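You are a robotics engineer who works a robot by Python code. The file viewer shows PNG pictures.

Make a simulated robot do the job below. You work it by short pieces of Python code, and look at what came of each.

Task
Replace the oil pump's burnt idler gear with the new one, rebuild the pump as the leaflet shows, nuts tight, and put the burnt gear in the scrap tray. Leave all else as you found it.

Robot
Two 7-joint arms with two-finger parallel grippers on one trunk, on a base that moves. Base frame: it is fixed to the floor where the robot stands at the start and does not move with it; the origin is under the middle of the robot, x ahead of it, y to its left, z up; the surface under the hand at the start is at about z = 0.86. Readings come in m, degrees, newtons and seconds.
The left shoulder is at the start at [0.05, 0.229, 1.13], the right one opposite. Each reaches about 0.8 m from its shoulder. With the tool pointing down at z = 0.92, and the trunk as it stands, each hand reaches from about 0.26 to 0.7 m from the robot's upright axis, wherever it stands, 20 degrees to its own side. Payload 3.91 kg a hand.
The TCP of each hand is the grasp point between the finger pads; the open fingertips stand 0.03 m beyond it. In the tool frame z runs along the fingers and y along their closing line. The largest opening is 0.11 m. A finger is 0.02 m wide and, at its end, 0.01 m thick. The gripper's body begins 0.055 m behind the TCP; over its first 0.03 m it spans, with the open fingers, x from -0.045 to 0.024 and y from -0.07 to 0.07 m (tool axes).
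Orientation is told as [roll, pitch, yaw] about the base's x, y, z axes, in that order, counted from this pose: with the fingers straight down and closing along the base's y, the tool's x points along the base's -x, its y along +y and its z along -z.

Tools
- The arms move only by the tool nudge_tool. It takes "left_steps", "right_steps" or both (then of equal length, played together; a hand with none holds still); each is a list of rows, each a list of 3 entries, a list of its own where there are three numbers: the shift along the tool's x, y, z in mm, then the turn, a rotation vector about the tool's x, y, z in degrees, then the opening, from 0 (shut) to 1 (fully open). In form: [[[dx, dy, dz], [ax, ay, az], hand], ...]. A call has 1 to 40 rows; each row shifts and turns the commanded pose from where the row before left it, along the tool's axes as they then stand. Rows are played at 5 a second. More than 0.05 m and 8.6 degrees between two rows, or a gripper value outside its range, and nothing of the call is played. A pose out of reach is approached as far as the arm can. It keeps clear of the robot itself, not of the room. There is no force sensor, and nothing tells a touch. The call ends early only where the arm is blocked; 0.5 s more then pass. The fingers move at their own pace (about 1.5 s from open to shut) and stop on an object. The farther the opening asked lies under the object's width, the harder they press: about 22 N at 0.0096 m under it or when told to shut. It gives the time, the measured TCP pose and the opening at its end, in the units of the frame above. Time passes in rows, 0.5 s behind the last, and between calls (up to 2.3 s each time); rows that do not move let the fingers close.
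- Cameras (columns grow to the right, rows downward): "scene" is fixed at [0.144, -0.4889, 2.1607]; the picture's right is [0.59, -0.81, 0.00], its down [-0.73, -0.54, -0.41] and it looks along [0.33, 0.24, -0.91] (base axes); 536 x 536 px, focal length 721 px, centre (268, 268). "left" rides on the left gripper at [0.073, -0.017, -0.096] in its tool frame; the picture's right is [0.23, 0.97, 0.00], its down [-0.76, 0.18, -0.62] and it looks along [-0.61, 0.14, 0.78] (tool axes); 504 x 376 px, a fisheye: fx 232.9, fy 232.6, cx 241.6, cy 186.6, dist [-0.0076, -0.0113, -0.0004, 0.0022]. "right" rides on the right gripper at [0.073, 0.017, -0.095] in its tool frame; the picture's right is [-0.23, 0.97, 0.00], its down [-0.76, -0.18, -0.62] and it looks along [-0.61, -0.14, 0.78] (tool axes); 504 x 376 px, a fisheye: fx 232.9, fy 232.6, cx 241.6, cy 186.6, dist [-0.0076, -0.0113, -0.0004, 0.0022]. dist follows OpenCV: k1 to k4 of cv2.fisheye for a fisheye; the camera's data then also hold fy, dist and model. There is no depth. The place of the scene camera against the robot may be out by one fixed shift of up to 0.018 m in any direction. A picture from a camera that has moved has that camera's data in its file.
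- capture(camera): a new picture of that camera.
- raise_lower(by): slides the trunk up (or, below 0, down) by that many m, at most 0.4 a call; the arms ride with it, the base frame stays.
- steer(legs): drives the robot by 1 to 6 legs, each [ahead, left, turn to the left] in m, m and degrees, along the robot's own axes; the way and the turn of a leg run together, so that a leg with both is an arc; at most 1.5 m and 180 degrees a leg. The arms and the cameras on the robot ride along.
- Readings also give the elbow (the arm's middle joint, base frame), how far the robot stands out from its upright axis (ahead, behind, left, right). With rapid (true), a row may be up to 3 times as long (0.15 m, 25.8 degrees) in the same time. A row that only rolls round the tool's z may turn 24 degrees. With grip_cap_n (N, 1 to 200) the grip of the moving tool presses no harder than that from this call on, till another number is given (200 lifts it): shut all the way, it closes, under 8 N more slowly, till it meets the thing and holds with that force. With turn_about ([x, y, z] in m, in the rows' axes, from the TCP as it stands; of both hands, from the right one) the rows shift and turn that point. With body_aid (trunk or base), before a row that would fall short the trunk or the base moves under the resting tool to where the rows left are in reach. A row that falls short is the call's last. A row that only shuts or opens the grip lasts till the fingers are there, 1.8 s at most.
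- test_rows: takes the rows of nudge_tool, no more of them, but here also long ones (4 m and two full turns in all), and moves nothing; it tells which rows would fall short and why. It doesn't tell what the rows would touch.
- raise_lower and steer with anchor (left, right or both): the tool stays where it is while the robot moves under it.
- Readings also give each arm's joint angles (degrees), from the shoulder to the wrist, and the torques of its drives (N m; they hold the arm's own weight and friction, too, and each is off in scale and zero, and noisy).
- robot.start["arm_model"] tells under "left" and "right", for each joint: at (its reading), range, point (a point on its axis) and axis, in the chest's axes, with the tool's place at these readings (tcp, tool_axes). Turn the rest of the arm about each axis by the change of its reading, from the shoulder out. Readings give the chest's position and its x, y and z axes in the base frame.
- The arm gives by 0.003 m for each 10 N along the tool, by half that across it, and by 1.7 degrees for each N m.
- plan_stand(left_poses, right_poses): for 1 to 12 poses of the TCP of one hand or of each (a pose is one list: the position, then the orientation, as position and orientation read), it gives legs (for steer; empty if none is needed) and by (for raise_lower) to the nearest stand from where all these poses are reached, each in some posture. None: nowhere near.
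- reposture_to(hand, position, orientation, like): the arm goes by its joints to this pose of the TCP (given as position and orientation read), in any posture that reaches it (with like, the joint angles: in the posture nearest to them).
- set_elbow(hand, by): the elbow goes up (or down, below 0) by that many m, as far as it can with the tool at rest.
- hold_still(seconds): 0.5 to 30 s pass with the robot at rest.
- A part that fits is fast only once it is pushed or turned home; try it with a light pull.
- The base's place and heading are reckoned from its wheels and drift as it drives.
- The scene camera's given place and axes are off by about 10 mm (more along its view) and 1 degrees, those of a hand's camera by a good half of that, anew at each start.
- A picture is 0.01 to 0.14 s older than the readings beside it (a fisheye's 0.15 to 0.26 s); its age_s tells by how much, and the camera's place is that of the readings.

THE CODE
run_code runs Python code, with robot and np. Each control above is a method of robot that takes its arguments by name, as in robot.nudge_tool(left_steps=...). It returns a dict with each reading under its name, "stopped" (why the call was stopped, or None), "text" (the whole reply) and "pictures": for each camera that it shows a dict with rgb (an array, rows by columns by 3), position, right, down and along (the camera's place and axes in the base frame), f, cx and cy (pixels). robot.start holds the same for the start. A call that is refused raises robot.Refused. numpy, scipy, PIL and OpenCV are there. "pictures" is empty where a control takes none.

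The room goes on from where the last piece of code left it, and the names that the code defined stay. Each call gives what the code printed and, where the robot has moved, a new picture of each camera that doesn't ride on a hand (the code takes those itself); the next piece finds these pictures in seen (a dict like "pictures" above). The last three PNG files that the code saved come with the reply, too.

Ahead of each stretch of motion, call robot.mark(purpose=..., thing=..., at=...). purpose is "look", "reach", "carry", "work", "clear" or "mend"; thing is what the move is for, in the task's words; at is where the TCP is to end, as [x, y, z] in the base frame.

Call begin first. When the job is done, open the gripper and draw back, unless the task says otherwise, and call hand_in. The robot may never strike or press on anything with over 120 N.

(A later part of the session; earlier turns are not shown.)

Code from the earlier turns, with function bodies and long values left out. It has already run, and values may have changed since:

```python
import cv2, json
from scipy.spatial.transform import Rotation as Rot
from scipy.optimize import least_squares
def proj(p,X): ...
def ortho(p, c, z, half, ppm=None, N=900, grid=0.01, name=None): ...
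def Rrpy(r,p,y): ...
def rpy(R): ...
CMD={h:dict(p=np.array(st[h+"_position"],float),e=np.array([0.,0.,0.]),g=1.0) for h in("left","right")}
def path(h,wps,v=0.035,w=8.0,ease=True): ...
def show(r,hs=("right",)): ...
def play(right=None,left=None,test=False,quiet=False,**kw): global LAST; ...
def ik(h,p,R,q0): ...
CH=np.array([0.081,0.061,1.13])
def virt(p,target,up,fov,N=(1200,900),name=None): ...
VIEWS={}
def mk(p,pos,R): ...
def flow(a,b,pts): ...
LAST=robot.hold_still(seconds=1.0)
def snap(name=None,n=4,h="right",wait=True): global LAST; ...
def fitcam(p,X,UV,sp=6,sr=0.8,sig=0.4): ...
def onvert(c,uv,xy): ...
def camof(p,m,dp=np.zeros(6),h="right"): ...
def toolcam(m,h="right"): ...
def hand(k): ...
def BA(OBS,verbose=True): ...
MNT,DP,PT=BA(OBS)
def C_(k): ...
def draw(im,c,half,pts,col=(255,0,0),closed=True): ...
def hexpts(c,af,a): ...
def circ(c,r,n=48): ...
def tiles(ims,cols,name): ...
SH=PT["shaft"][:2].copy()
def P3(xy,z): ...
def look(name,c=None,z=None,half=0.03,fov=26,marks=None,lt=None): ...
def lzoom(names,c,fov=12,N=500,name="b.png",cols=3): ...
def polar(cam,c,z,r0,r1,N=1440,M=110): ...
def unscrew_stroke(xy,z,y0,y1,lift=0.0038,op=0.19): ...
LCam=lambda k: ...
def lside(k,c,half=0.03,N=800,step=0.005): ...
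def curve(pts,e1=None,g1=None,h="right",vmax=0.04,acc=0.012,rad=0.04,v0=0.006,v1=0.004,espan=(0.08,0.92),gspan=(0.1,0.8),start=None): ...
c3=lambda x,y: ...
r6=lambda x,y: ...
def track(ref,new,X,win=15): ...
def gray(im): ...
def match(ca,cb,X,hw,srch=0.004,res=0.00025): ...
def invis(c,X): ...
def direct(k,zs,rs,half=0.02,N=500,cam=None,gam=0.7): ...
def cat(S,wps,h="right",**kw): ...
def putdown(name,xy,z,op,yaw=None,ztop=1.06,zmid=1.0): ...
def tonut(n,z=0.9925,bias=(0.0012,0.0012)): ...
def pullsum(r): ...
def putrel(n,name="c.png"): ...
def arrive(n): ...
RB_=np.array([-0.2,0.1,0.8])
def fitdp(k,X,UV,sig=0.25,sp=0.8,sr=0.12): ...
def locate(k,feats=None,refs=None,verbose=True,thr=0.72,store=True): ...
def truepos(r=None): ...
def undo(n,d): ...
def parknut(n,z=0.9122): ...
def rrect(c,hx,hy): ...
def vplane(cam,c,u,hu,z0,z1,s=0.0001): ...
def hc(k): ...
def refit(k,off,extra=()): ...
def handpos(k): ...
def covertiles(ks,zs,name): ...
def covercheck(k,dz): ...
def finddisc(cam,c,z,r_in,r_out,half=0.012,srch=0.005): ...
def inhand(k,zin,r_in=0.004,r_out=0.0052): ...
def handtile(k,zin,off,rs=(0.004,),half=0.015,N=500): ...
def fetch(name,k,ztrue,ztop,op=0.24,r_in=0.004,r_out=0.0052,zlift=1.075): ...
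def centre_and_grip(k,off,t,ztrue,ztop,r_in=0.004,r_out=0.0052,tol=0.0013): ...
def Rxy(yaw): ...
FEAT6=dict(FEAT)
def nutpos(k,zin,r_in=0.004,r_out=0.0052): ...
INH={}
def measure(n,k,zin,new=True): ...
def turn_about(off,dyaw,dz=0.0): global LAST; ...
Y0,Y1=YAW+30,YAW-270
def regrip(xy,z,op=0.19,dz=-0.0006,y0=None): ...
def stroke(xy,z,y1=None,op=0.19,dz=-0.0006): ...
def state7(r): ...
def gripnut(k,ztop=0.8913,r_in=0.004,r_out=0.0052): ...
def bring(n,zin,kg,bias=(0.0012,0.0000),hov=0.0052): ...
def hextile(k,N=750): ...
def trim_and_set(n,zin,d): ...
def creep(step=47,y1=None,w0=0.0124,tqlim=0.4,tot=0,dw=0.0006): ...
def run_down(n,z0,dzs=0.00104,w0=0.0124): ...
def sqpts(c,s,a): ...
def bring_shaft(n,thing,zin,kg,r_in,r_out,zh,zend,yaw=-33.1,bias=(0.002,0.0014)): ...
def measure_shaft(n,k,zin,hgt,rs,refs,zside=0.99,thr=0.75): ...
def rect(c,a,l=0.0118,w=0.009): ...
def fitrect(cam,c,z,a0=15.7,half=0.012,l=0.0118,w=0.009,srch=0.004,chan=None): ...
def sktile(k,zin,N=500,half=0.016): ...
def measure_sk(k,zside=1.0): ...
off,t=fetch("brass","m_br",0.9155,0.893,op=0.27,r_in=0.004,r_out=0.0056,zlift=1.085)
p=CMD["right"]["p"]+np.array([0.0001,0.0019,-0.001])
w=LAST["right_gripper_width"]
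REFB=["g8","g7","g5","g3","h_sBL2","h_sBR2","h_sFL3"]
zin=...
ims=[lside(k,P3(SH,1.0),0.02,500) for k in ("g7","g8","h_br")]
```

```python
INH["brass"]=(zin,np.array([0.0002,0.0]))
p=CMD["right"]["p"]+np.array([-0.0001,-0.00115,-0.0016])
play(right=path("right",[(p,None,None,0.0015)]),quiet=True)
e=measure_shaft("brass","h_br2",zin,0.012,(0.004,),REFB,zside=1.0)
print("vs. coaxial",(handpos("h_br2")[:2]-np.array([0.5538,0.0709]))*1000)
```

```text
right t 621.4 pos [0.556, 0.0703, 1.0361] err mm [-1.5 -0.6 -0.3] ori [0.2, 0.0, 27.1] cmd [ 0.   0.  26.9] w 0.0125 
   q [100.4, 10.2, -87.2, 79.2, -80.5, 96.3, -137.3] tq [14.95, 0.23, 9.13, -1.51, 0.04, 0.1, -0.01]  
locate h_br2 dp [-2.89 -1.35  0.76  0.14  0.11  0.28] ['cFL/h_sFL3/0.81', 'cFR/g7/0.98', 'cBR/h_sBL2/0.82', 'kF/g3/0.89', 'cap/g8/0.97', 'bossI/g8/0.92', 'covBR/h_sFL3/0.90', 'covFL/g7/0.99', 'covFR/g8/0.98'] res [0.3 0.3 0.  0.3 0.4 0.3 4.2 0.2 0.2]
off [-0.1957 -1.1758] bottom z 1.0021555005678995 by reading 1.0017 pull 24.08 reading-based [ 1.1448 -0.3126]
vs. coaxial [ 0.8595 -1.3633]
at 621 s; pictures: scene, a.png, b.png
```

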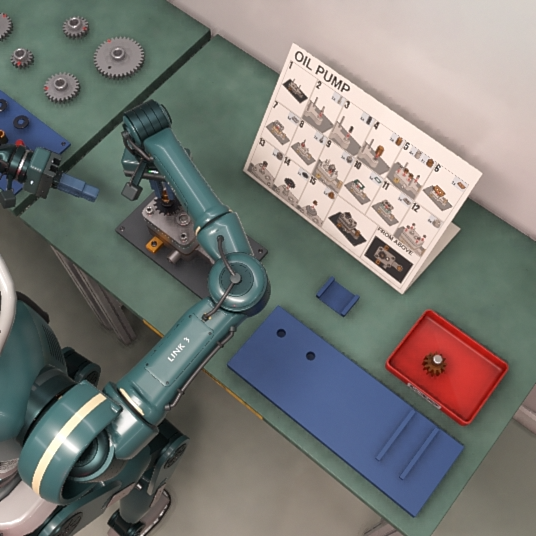

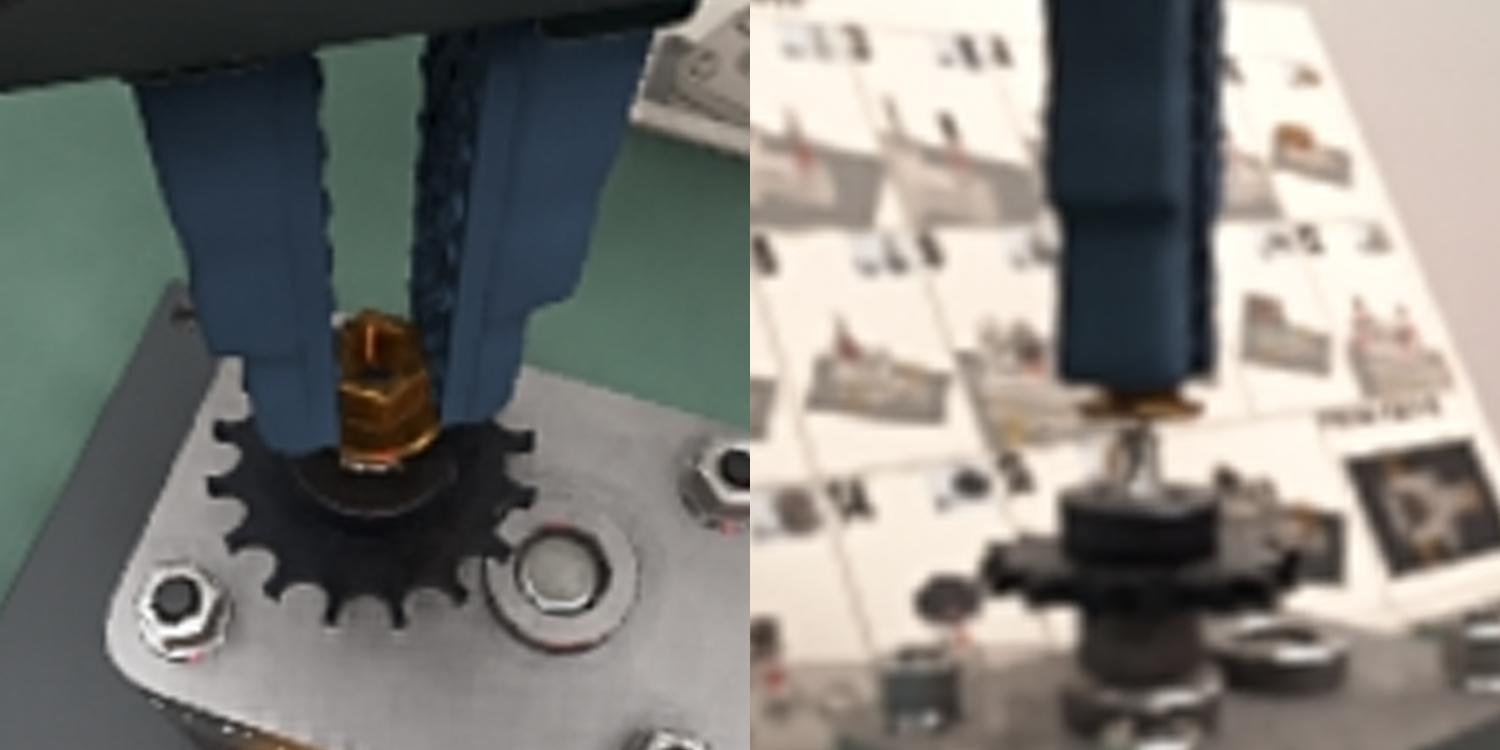

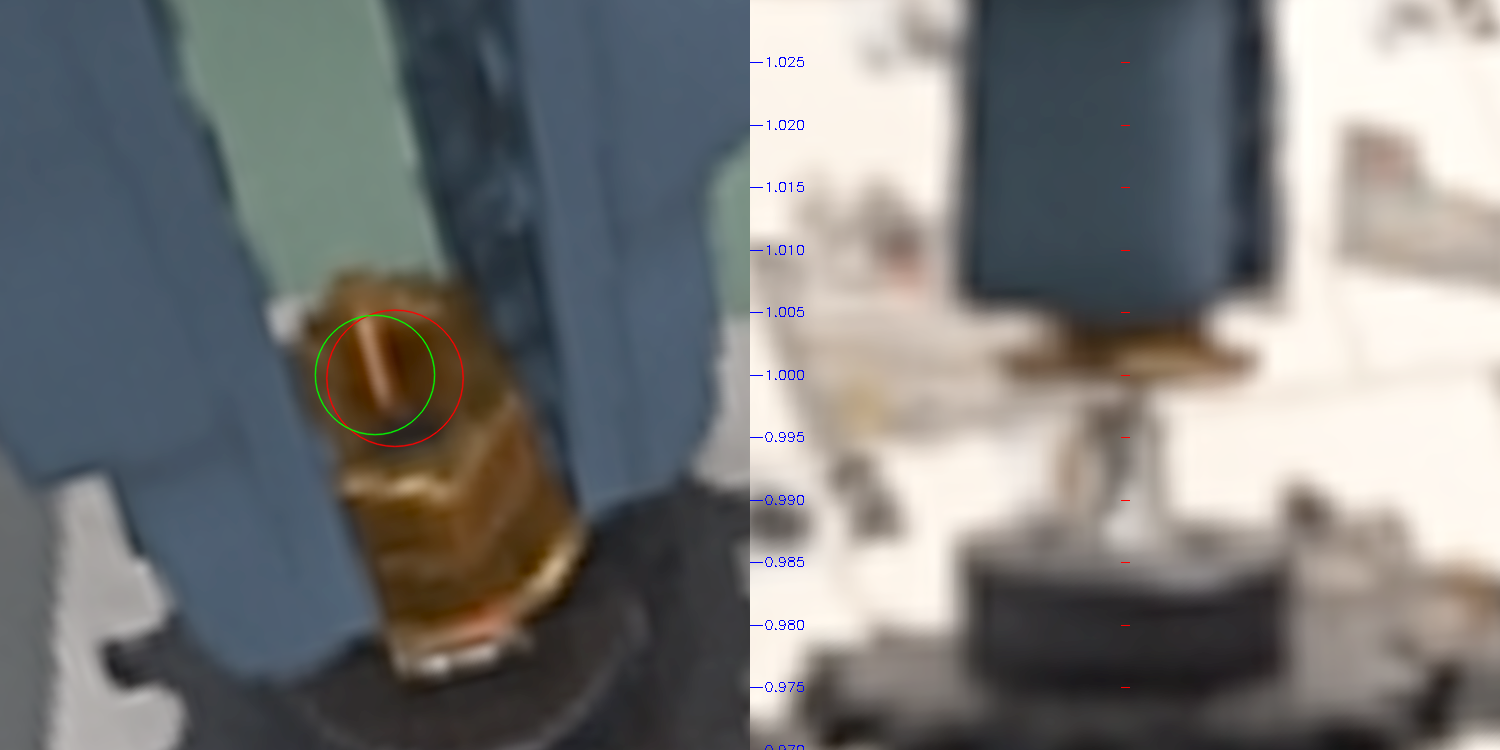

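```python
p=CMD["right"]["p"]+np.array([-0.0003,0.0007,-0.0008])
play(right=path("right",[(p,None,None,0.0015)]),quiet=True)
e=measure_shaft("brass","h_br3",zin,0.012,(0.004,),REFB,zside=1.0)
print("vs. coaxial",(handpos("h_br3")[:2]-np.array([0.5538,0.0709]))*1000)
```

```text
right t 622.3 pos [0.555, 0.0705, 1.034] err mm [-2.2 -1.1 -1.6] ori [0.1, 0.0, 27.1] cmd [ 0.   0.  26.9] w 0.0125 
   q [100.3, 10.0, -87.2, 79.0, -80.6, 96.2, -137.3] tq [14.68, 1.33, 9.19, -1.38, 0.07, 0.08, -0.02]  
locate h_br3 dp [-2.52 -0.35 -0.24 -0.03  0.09  0.32] ['cFL/g3/0.83', 'cFR/g7/0.97', 'cBR/g5/0.84', 'kF/g3/0.90', 'cap/g7/0.97', 'bossI/g8/0.94', 'covBR/g7/0.93', 'covFL/g8/0.99', 'covFR/g3/0.99'] res [0.3 0.5 0.2 0.  0.  0.1 0.3 0.3 0.1]
off [-0.1308  0.5216] bottom z 1.0003555904917998 by reading 0.9996 pull 23.869999999999997 reading-based [ 0.1448 -0.1126]
vs. coaxial [0.9244 0.3341]
at 622 s; pictures: scene, a.png, b.png
```

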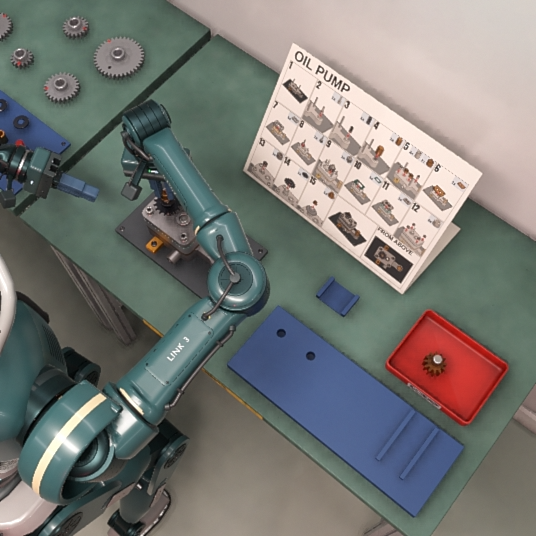

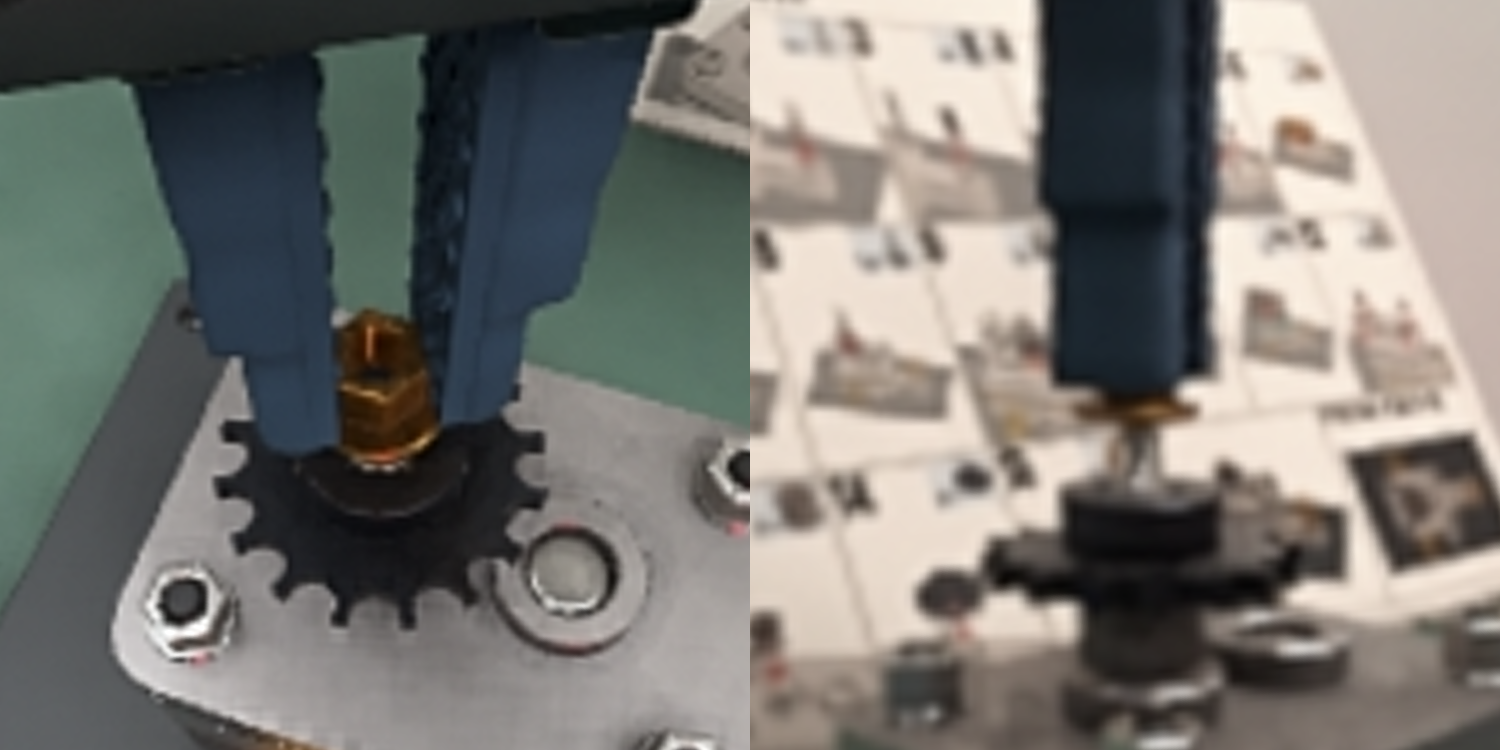

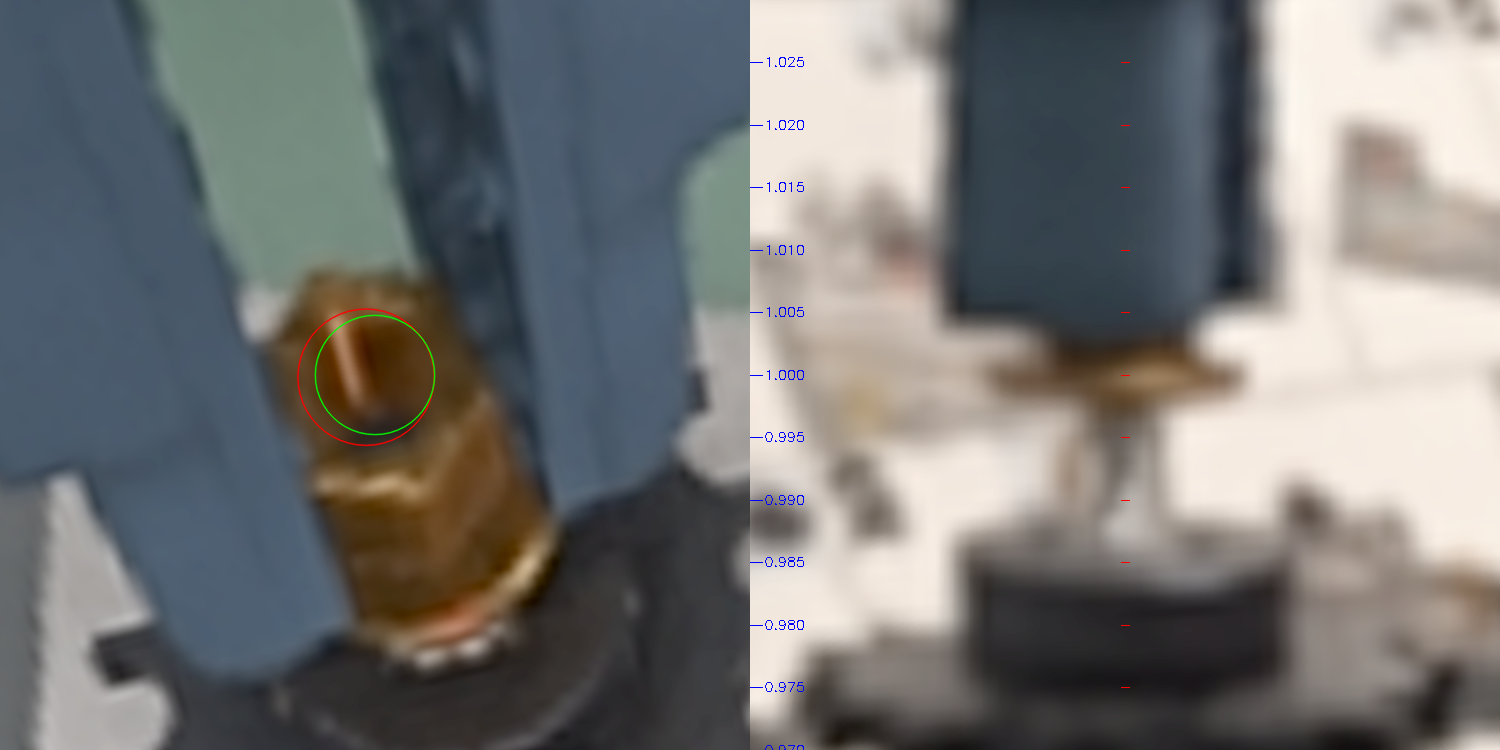

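```python
p=CMD["right"]["p"]+np.array([-0.0004,-0.00015,-0.0003])
r=play(right=path("right",[(p,None,None),(p+np.array([0,0,-0.0036]),None,None,0.0012)])); print(pullsum(r))
if pullsum(r)>22.3:
    r=play(right=path("right",[(p+np.array([0,0,-0.0086]),None,None,0.0013)])); print(pullsum(r))
e=measure_shaft("brass","h_br4",zin,0.012,(0.004,),REFB,zside=1.0)
```

```text
right t 623.3 pos [0.5539, 0.0683, 1.0294] err mm [-2.9 -3.1 -2.3] ori [0.2, -0.1, 27.1] cmd [ 0.   0.  26.9] w 0.0125 
   q [100.0, 10.5, -87.4, 79.9, -80.9, 95.7, -137.0] tq [13.85, 1.71, 8.64, -1.49, -0.02, 0.31, 0.0]  
22.490000000000002
right t 624.4 pos [0.5549, 0.0689, 1.0258] err mm [-1.9 -2.5 -0.9] ori [0.1, -0.1, 27.1] cmd [ 0.   0.  26.9] w 0.0125 
   q [99.6, 10.4, -87.7, 79.9, -81.3, 95.4, -137.0] tq [13.25, 0.24, 7.63, -1.62, -0.02, 0.17, 0.0]  
20.88
right t 624.9 pos [0.5549, 0.069, 1.0258] err mm [-1.9 -2.4 -0.9] ori [0.1, 0.0, 27.1] cmd [ 0.   0.  26.9] w 0.0125 
   q [99.6, 10.4, -87.7, 79.9, -81.3, 95.4, -137.0] tq [13.28, 1.02, 7.84, -1.18, 0.06, 0.14, -0.02]  
locate h_br4 dp [-2.82 -1.25  0.55 -0.09  0.02  0.27] ['cFL/g7/0.93', 'cFR/g7/0.99', 'cBL/g8/0.87', 'cBR/g7/0.91', 'kF/g3/0.93', 'kB/g8/0.93', 'cap/g5/0.98', 'bossI/g8/0.96', 'covBL/g7/0.85', 'covBR/g7/0.96', 'covFL/g8/0.99', 'covFR/g8/0.99'] res [0.4 0.3 0.1 0.3 0.2 0.6 0.1 0.1 0.6 0.2 0.3 0.1]
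off [-0.8245 -0.5299] bottom z 0.9922505512567017 by reading 0.9914000000000001 pull 21.119999999999997 reading-based [ 0.0448 -1.6126]
at 625 s; pictures: scene, a.png, b.png
```

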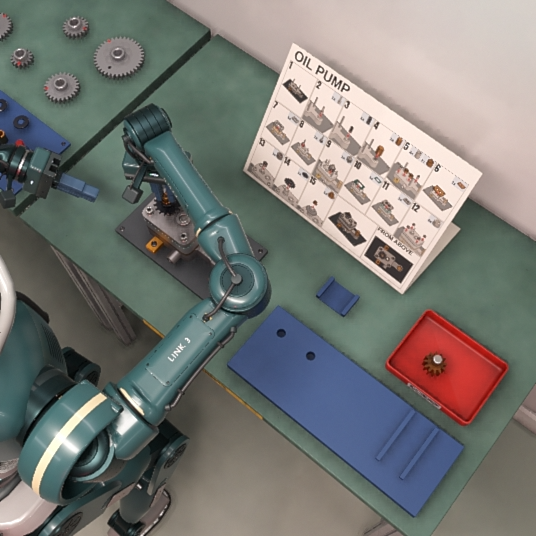

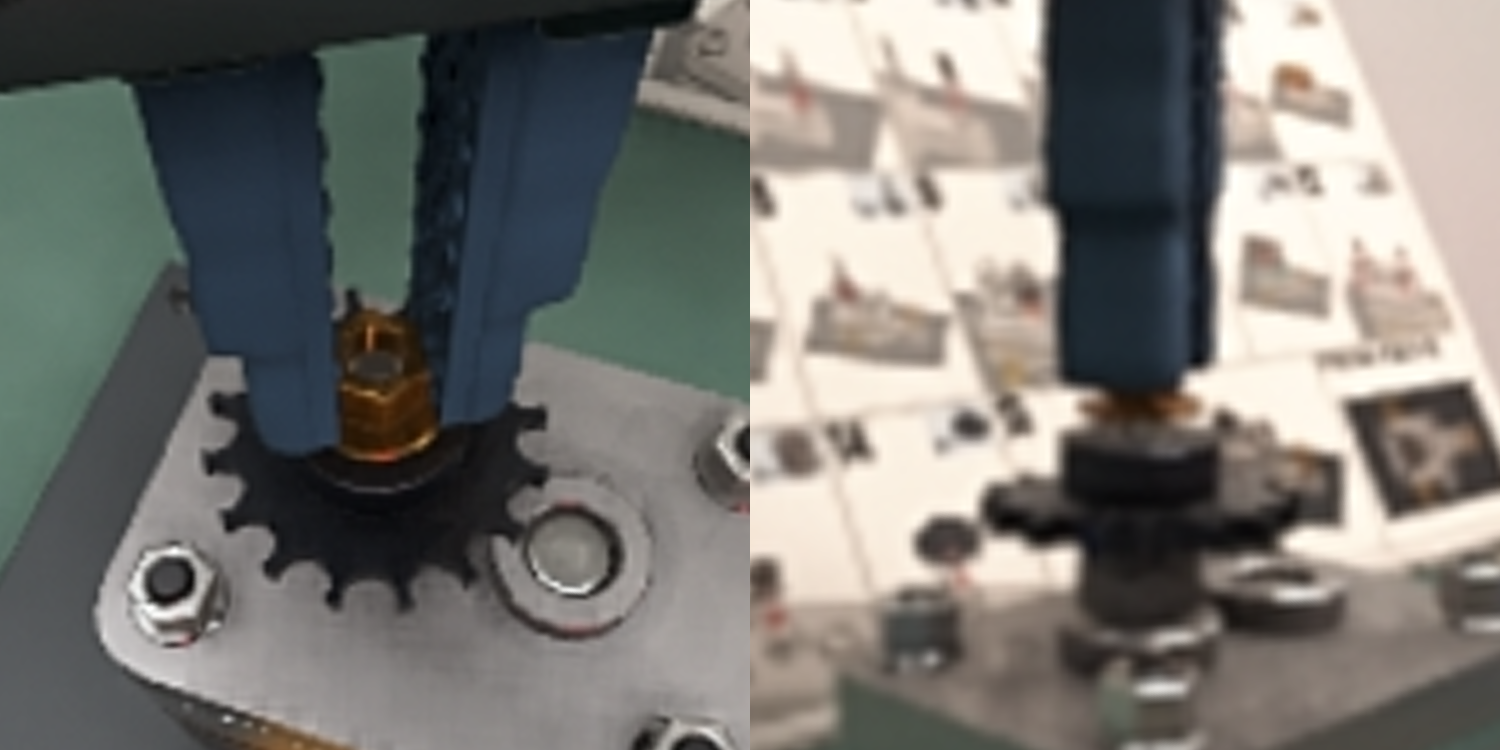

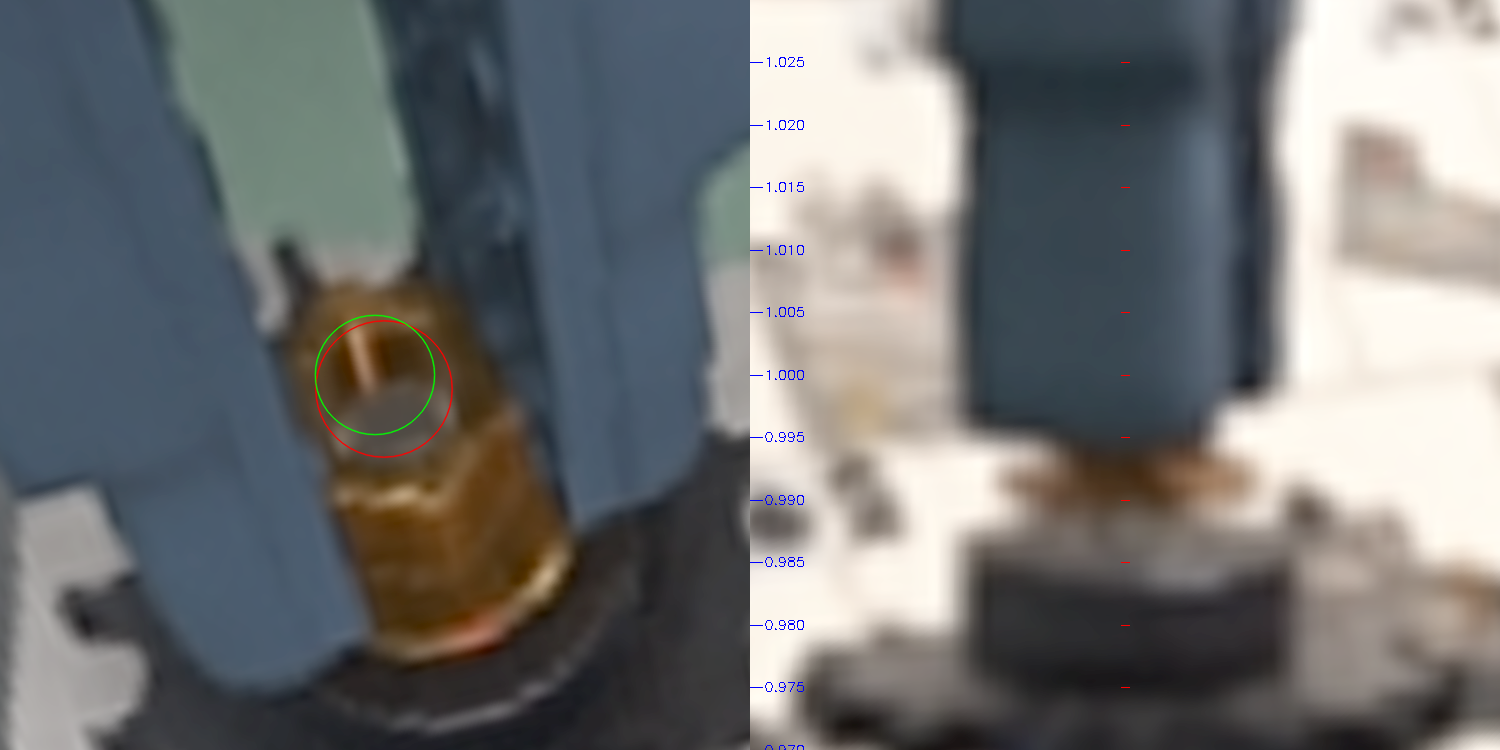

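```python
robot.mark(purpose="work",thing="brass sprocket nut",at=list(P3(SH,1.020)))
c=CMD["right"]; xy=c["p"][:2]+Rxy(c["e"][2])@INH["brass"][1]; z0=1.0263; w0=0.0125
r=turn_about(INH["brass"][1],-300,-0.0005); print("   pull",pullsum(r)); ok=not r["stopped"]
for i in range(3):
    if not ok: break
    r=stroke(xy,z0-0.00104*i); t,w,lag=state7(r)
    ok=not(r["stopped"] or abs(t)>0.18 or abs(w-w0)>0.0004)
if ok: r=stroke(xy,z0-0.00312,y1=Y0-188)
cam,lc=look("t_br5")
def rcam(k):
    p=VIEWS[k]; return camof(p,MNT["right"],np.r_[(p["rd_p"]-p["cmd_p"])*1000+RB_,0,0,0],"right")
def sprtile(k,N=500):
    im=ortho(rcam(k),SH,0.9755,0.035,N=N,grid=0); im=(255*(im/255.)**0.6).astype(np.uint8); cv2.putText(im,k,(4,14),0,0.5,(255,255,0),1); return im
tiles([sprtile("h_br4"),sprtile("t_br5"),sprtile("g2"),lside("h_br4",P3(SH,0.985),0.03,500),lside("t_br5",P3(SH,0.985),0.03,500),lside("g2",P3(SH,0.985),0.03,500)],3,"b.png")
```

```text
right t 628.1 pos [0.5543, 0.0707, 1.0263] err mm [-2.4 -0.8  0.1] ori [-0.3, -0.3, 86.9] cmd [   0.     0.  -273.1] w 0.0125 
   q [115.3, 8.1, -109.5, 80.4, -62.5, 79.9, 158.6] tq [13.5, 1.5, 7.6, -2.69, 0.15, 0.54, -0.04]  
   pull 21.1
right t 635.6 pos [0.5537, 0.0695, 1.0244] err mm [-3.  -1.8 -1.3] ori [-0.3, -0.2, 86.9] cmd [   0.     0.  -273.1] w 0.0125 
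   q [115.1, 8.3, -109.1, 80.4, -62.9, 80.3, 158.8] tq [13.72, 1.78, 7.02, -3.18, 0.07, 0.63, 0.01]  
   pull 20.740000000000002
right t 643.0 pos [0.5545, 0.0702, 1.0212] err mm [-2.2 -1.1 -3.5] ori [0.0, -0.1, 86.9] cmd [   0.     0.  -273.1] w 0.0125 
   q [114.4, 8.2, -108.8, 80.0, -63.2, 80.6, 158.6] tq [14.27, 2.17, 8.22, -3.09, 0.0, 0.04, 0.06]  
   pull 22.490000000000002
right t 650.7 pos [0.5547, 0.0688, 1.0213] err mm [-2.  -2.5 -2.3] ori [0.4, 0.0, 87.0] cmd [   0.     0.  -273.1] w 0.0125 
   q [113.6, 8.4, -107.8, 79.8, -64.0, 81.4, 158.7] tq [16.28, 2.05, 11.03, -4.69, -0.16, -0.2, -0.05]  
   pull 27.310000000000002
right t 657.7 pos [0.5546, 0.0703, 1.0231] err mm [-2.1 -1.   0.5] ori [0.1, 0.1, -161.1] cmd [   0.     0.  -161.1] w 0.0125 
   q [106.0, 10.1, -96.7, 80.1, -73.9, 88.9, 50.0] tq [12.84, 0.89, 7.99, -2.15, 0.01, 0.03, -0.06]  
   pull 20.83
right t 658.2 pos [0.5546, 0.0703, 1.0231] err mm [-2.1 -1.   0.5] ori [0.1, 0.1, -161.1] cmd [   0.     0.  -161.1] w 0.0125 
   q [106.0, 10.1, -96.7, 80.0, -73.9, 88.9, 50.0] tq [13.17, 0.57, 8.17, -1.74, 0.07, 0.08, 0.0]
at 658 s; pictures: scene, a.png, b.png
```

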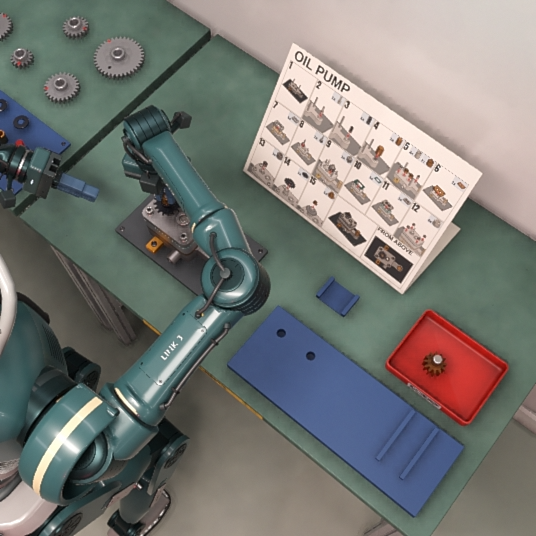

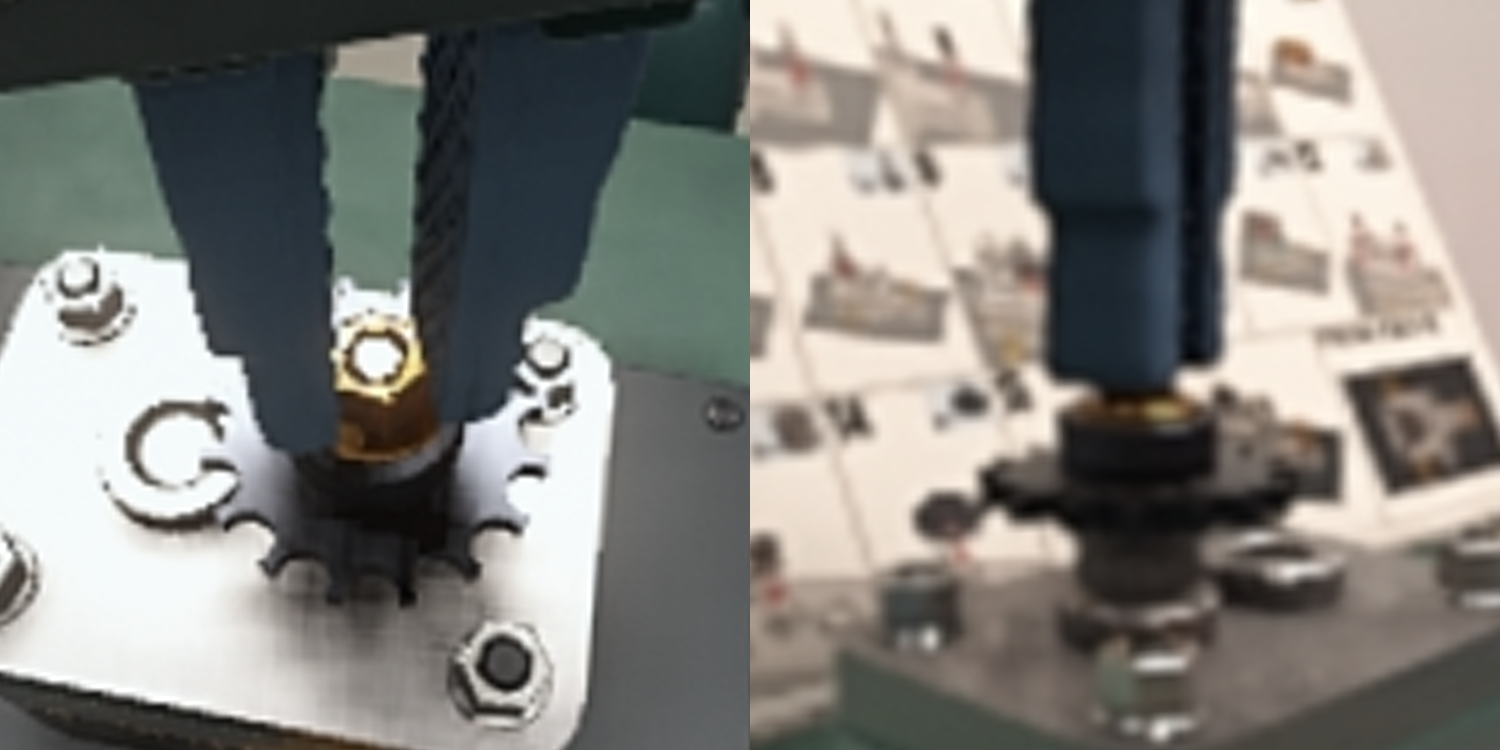

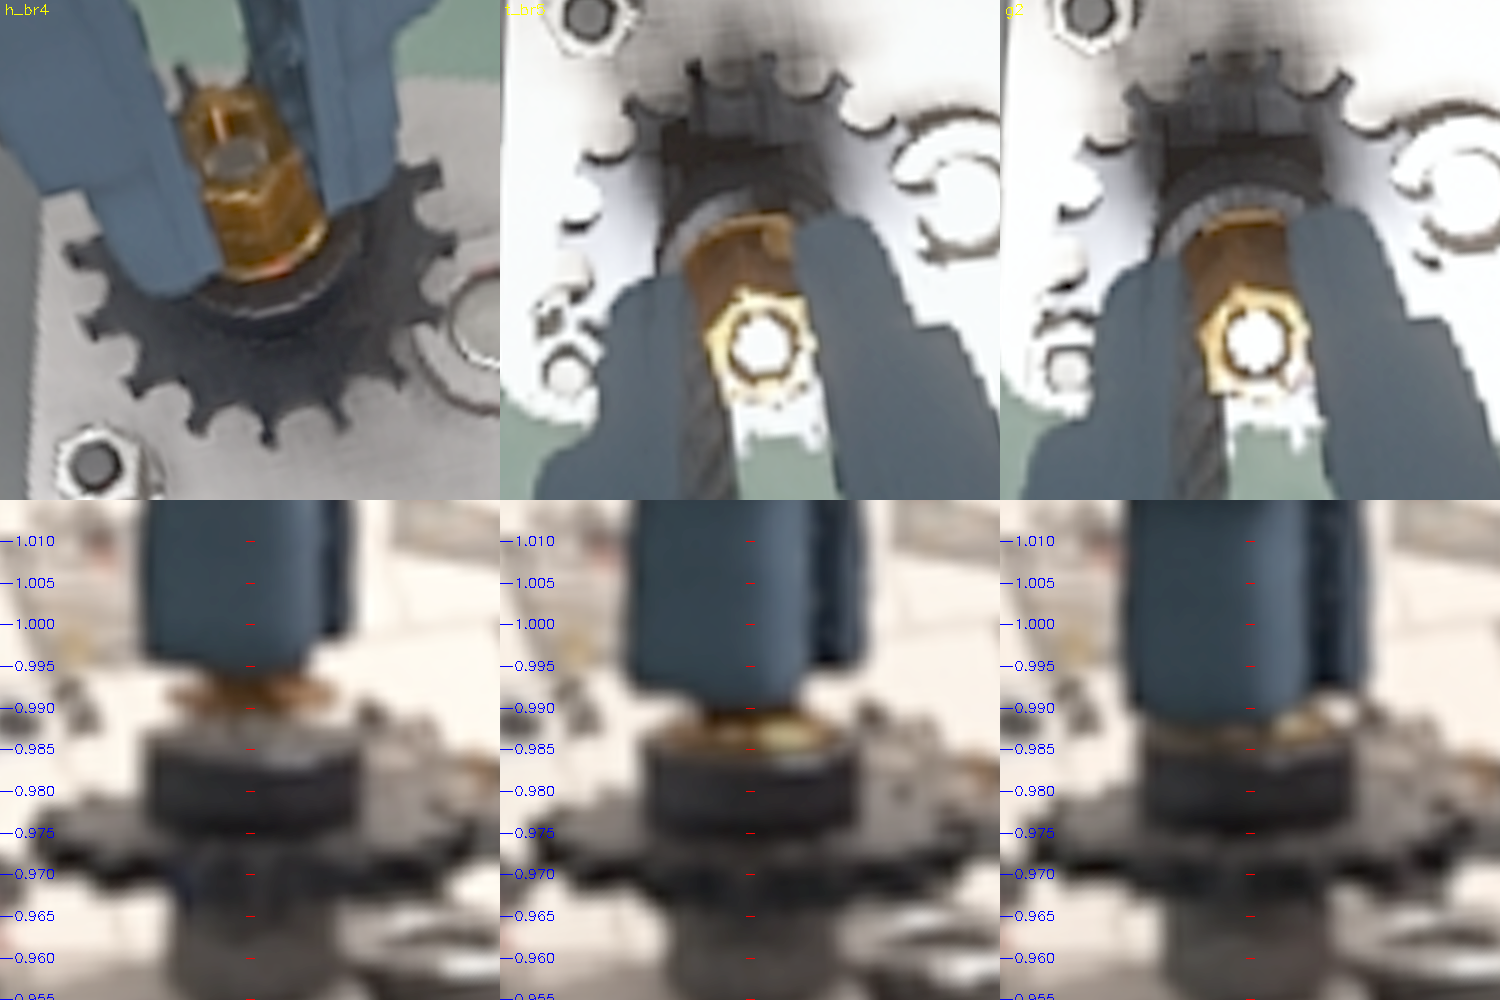

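```python
def toothphase(k):
    cam=rcam(k); th=np.radians(np.arange(720)*0.5); out=[]
    # the half of the sprocket that faces the camera
    a0=np.arctan2(cam["position"][1]-SH[1],cam["position"][0]-SH[0]); m=np.abs((th-a0+np.pi)%(2*np.pi)-np.pi)<np.radians(45)
    g=0
    for rr in (0.0235,0.0245,0.0255):
        X=np.stack([SH[0]+rr*np.cos(th[m]),SH[1]+rr*np.sin(th[m]),np.full(m.sum(),0.974)],-1); uv=proj(cam,X).astype(np.float32)
        g=g+cv2.remap(cv2.cvtColor(cam["rgb"],cv2.COLOR_RGB2GRAY),uv[None,:,0],uv[None,:,1],cv2.INTER_LINEAR)[0].astype(float)
    z=np.sum(-(g-g.mean())*np.exp(1j*16*th[m])); return np.degrees(np.angle(z))/16%22.5,abs(z)/m.sum()/3
print([(k,np.round(toothphase(k),1)) for k in ("h_br3","h_br4","t_br5","g1","g2","g3","g7")])
tot=1388; KS=[]
for y in (-195.1,-229.1,-255.1,-281.1):
    tot+=CMD["right"]["e"][2]-y
    r=play(right=path("right",[(None,(0,0,y),0.0)]),quiet=True); t,w,lag=state7(r); k="t_br%d"%tot; snap(k,2); KS.append(k)
    print("yaw %.1f total %.0f tq7 %.2f w %.4f lag %.1f pull %.1f"%(y,tot,t,w,lag,pullsum(r)),"teeth",np.round(toothphase(k),1),"w after",LAST["right_gripper_width"])
    if r["stopped"] or w>w0+0.0006: break
tiles([sprtile(k) for k in ["t_br5"]+KS],3,"b.png")
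```

```text
[('h_br3', array([ 4.5, 18.4])), ('h_br4', array([ 6.1, 17.5])), ('t_br5', array([17.8, 15.7])), ('g1', array([ 5.3, 14. ])), ('g2', array([16.9, 12.4])), ('g3', array([16.3, 16.5])), ('g7', array([ 0.9, 15.6]))]
yaw -195.1 total 1422 tq7 0.05 w 0.0125 lag -0.1 pull 19.6 teeth [17.9 11.2] w after 0.0125
yaw -229.1 total 1456 tq7 0.12 w 0.0125 lag -0.1 pull 19.2 teeth [11.2 19.4] w after 0.0125
yaw -255.1 total 1482 tq7 0.11 w 0.0125 lag 0.1 pull 19.1 teeth [18.1 18.9] w after 0.0125
yaw -281.1 total 1508 tq7 0.15 w 0.0125 lag 0.2 pull 17.9 teeth [20.  16.2] w after 0.0125
at 663 s; pictures: scene, b.png
```

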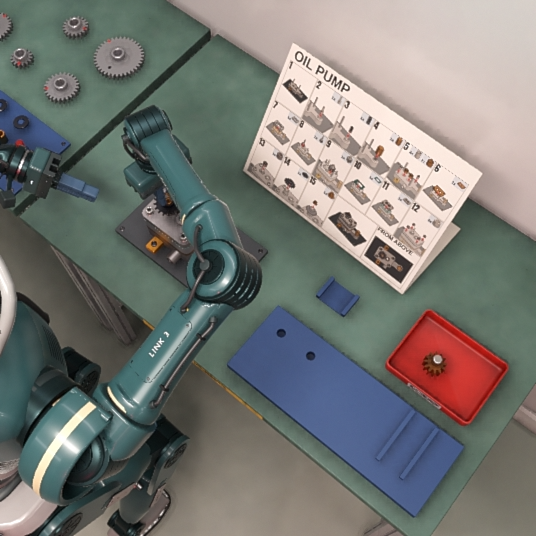

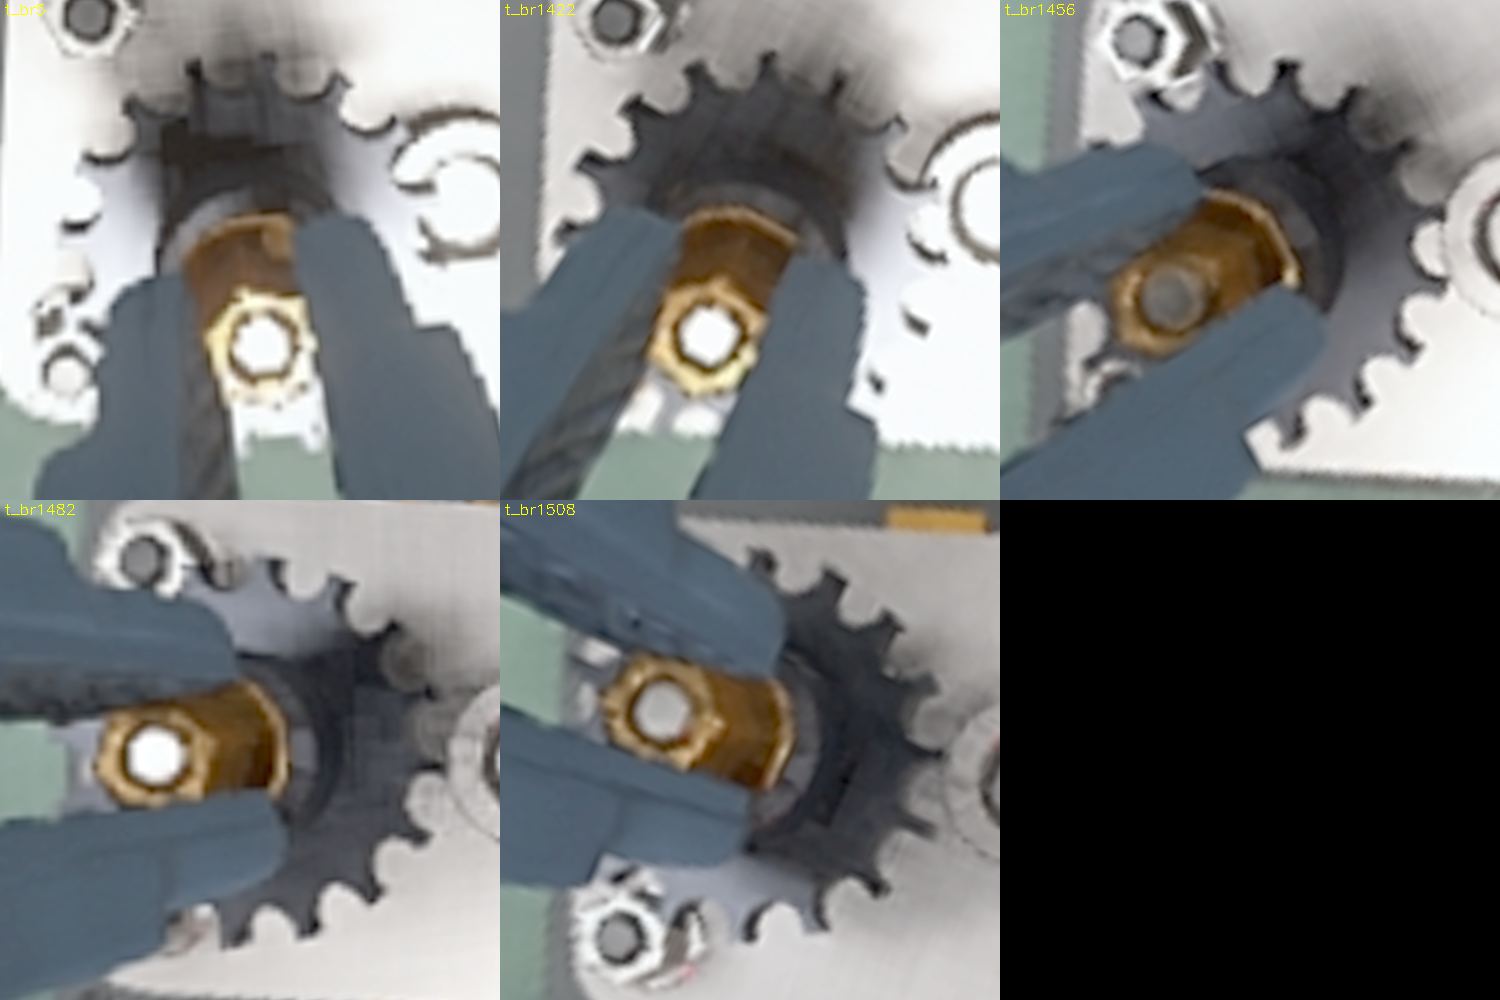

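```python
from scipy.spatial.transform import Slerp
print(DP["LD"]); show(LAST,("left",))
B0=Rrpy(0,0,0)
def eul(R): return Rot.from_matrix(R@B0.T).as_euler("xyz",degrees=True)
def lcurve(pts,e1,g1,espan,gspan,**kw):
    """left-hand path with the turn spread evenly (slerp)"""
    R0,R1=Rrpy(*CMD["left"]["e"]),Rrpy(*e1); ang=np.degrees(Rot.from_matrix(R0.T@R1).magnitude()); sl=Slerp([0,1],Rot.from_matrix([R0,R1]))
    S=curve(pts,e1=(0,0,ang),g1=g1,h="left",espan=espan,gspan=gspan,start=(CMD["left"]["p"],np.zeros(3),CMD["left"]["g"]),**kw)
    return [(p,eul(sl(np.clip(e[2]/ang,0,1)).as_matrix()) if e[2]<ang-1e-9 else np.array(e1,float),g) for p,e,g in S]
for eL in ((0,-75,-67),(0,-70,-55),(0,75,113)):
    a=Rrpy(*eL)[:,2]; fin=P3(SH,0.977)-0.02*a; pre=fin-0.075*a
    S=lcurve([pre,fin],eL,0.68,(0.02,0.55),(0.25,0.6),v0=0.004,v1=0.003)
    print(eL,fin,pre); play(left=S,test=True)
```

```text
[-0.0876  0.1383 -0.4071  0.1692  0.046  -0.0552]
left t 663.5 pos [0.4789, 0.22, 0.9741] err mm [-1.1  0.  -0.9] ori [-64.9, -0.1, 23.0] cmd [-65.   0.  23.] w 0.0058 
   q [67.2, 79.1, -81.2, 127.8, -59.0, 23.9, -138.1] tq [7.62, 2.69, 4.86, 1.68, 0.25, -0.69, -0.1]  
(0, -75, -67) [0.5471 0.0884 0.9822] [0.5188 0.1551 1.0016]
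21 left hand would fall short: row 8, 9, 10, 11, 12 (row 8: joint 7 at its end (1 is at the shoulder); short by 0.005 m and 5.0 degrees; another posture of the arm reaches the last pose; with body_aid the robot looks for a place from which the rows are in reach)
(0, -70, -55) [0.5439 0.086  0.9838] [0.5035 0.1437 1.0095]
21 every row is in reach
(0, 75, 113) [0.5471 0.0884 0.9822] [0.5188 0.1551 1.0016]
21 every row is in reach
at 663 s; pictures: scene
```

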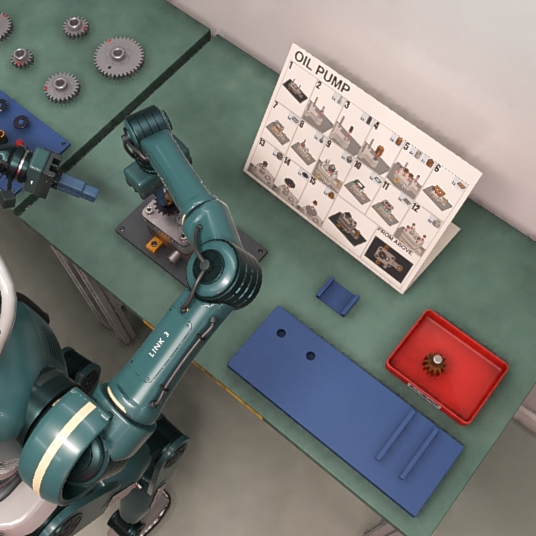

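```python
AM=robot.start["arm_model"]["left"]; print(AM["range"]); print([k for k in LAST if "chest" in k or "elbow" in k], LAST["chest position"], [LAST[k] for k in LAST if "elbow" in k])
def fkL(q):
    R=np.eye(3); t=np.zeros(3); pts=[]
    for i in range(7):
        P=np.array(AM["point"][i]); Ri=Rot.from_rotvec(np.array(AM["axis"][i])*np.radians(q[i]-AM["at"][i])).as_matrix()
        pts.append(R@P+t); t=R@(P-Ri@P)+t; R=R@Ri
    return R@np.array(AM["tcp"])+t+CH, R@np.array(AM["tool_axes"]).T, np.array(pts)+CH
CH=np.array(LAST["chest position"]); q0=np.array(LAST["left_joint angles"])
p_,R_,pts=fkL(q0); print(p_,eul(R_),pts[[1,3,5]])
lo,hi=np.array(AM["range"]).T
def ikL(p,R,q,wq=0.002):
    f=lambda x:np.r_[(fkL(x)[0]-p)*1000,np.degrees(Rot.from_matrix(fkL(x)[1]@R.T).as_rotvec()),wq*(x-q)]
    s=least_squares(f,np.clip(q,lo+3.1,hi-3.1),bounds=(lo+3,hi-3)); return s.x,np.linalg.norm(s.fun[:6])
for eL in ((0,-70,-55),(0,-70,-45),(0,-75,-50),(0,-66,-55)):
    a=Rrpy(*eL)[:,2]; fin=P3(SH,0.977)-0.02*a; pre=fin-0.075*a
    S=lcurve([pre,fin],eL,0.68,(0.02,0.55),(0.25,0.6),v0=0.004,v1=0.003); q=q0.copy(); print(eL)
    for i,(p,e,g) in enumerate(S):
        q,res=ikL(p,Rrpy(*e),q,0.01)
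        if i%4==0: print("  ",i,q.round(0),round(res,2),"elbow",fkL(q)[2][3].round(3),"wrist",fkL(q)[2][5].round(3))
    play(left=S,test=True)
```

```text
[[-66.0, 170.0], [-23.0, 147.0], [-147.0, 147.0], [2.0, 144.0], [-164.0, 164.0], [-115.0, 115.0], [-172.0, 172.0]]
['left_elbow', 'right_elbow', 'chest position', 'chest axes'] [0.0799, 0.0604, 1.1293] [[0.2004, 0.5897, 1.1011], [0.4162, -0.1949, 1.2491]]
[0.4791 0.2201 0.9751] [-64.9707  -0.1783  23.0351] [[0.1299 0.2894 1.1293]
 [0.203  0.5901 1.1019]
 [0.4115 0.3784 1.0555]]
(0, -70, -55)
   0 [  68.   78.  -82.  128.  -63.   23. -137.] 0.0 elbow [0.209 0.588 1.101] wrist [0.413 0.371 1.059]
   4 [  72.   74.  -83.  131.  -93.   21. -136.] 0.0 elbow [0.232 0.581 1.098] wrist [0.407 0.338 1.071]
   8 [  71.   68.  -81.  133. -122.   22. -138.] 0.0 elbow [0.257 0.57  1.087] wrist [0.403 0.307 1.073]
   12 [  69.   62.  -80.  132. -138.   24. -143.] 0.0 elbow [0.285 0.553 1.072] wrist [0.41  0.279 1.067]
   16 [  67.   55.  -79.  127. -141.   26. -142.] 0.0 elbow [0.31  0.532 1.058] wrist [0.426 0.255 1.059]
   20 [  66.   49.  -79.  123. -143.   27. -141.] 0.0 elbow [0.33  0.511 1.045] wrist [0.441 0.232 1.049]
21 every row is in reach
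(0, -70, -45)
   0 [  69.   78.  -82.  129.  -65.   23. -135.] 0.0 elbow [0.209 0.589 1.102] wrist [0.411 0.37  1.06 ]
   4 [  71.   73.  -82.  135. -113.   25. -115.] 0.01 elbow [0.235 0.58  1.096] wrist [0.392 0.324 1.076]
   8 [  67.   65.  -78.  139. -147.   34. -115.] 0.0 elbow [0.267 0.563 1.075] wrist [0.374 0.282 1.075]
   12 [  66.   57.  -80.  137. -160.   40. -121.] 0.0 elbow [0.3   0.539 1.058] wrist [0.379 0.249 1.066]
   16 [  66.   51.  -80.  132. -161.   41. -121.] 0.0 elbow [0.324 0.517 1.045] wrist [0.4   0.226 1.057]
20 every row is in reach
(0, -75, -50)
   0 [  68.   78.  -82.  129.  -65.   23. -136.] 0.0 elbow [0.209 0.589 1.101] wrist [0.411 0.37  1.058]
   4 [  69.   74.  -82.  134. -112.   20. -120.] 0.01 elbow [0.23  0.581 1.093] wrist [0.394 0.33  1.064]
   8 [  60.   67.  -75.  136. -148.   24. -120.] 0.0 elbow [0.254 0.567 1.064] wrist [0.383 0.295 1.055]
   12 [  57.   59.  -74.  134. -161.   28. -127.] 0.0 elbow [0.28  0.546 1.04 ] wrist [0.391 0.267 1.044]
   16 [  57.   53.  -74.  129. -161.   30. -128.] 0.0 elbow [0.304 0.524 1.023] wrist [0.41  0.243 1.037]
20 every row is in reach
(0, -66, -55)
   0 [  68.   78.  -82.  128.  -63.   24. -137.] 0.0 elbow [0.21  0.588 1.101] wrist [0.414 0.371 1.06 ]
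   4 [  73.   73.  -83.  131.  -92.   24. -137.] 0.0 elbow [0.237 0.58  1.1  ] wrist [0.41  0.335 1.078]
   8 [  74.   67.  -82.  133. -118.   26. -143.] 0.0 elbow [0.266 0.566 1.094] wrist [0.407 0.301 1.086]
   12 [  74.   60.  -82.  131. -131.   29. -146.] 0.0 elbow [0.297 0.547 1.083] wrist [0.416 0.271 1.083]
   16 [  72.   53.  -81.  126. -135.   31. -144.] 0.0 elbow [0.323 0.525 1.069] wrist [0.432 0.245 1.072]
20 every row is in reach
at 663 s; pictures: scene
```

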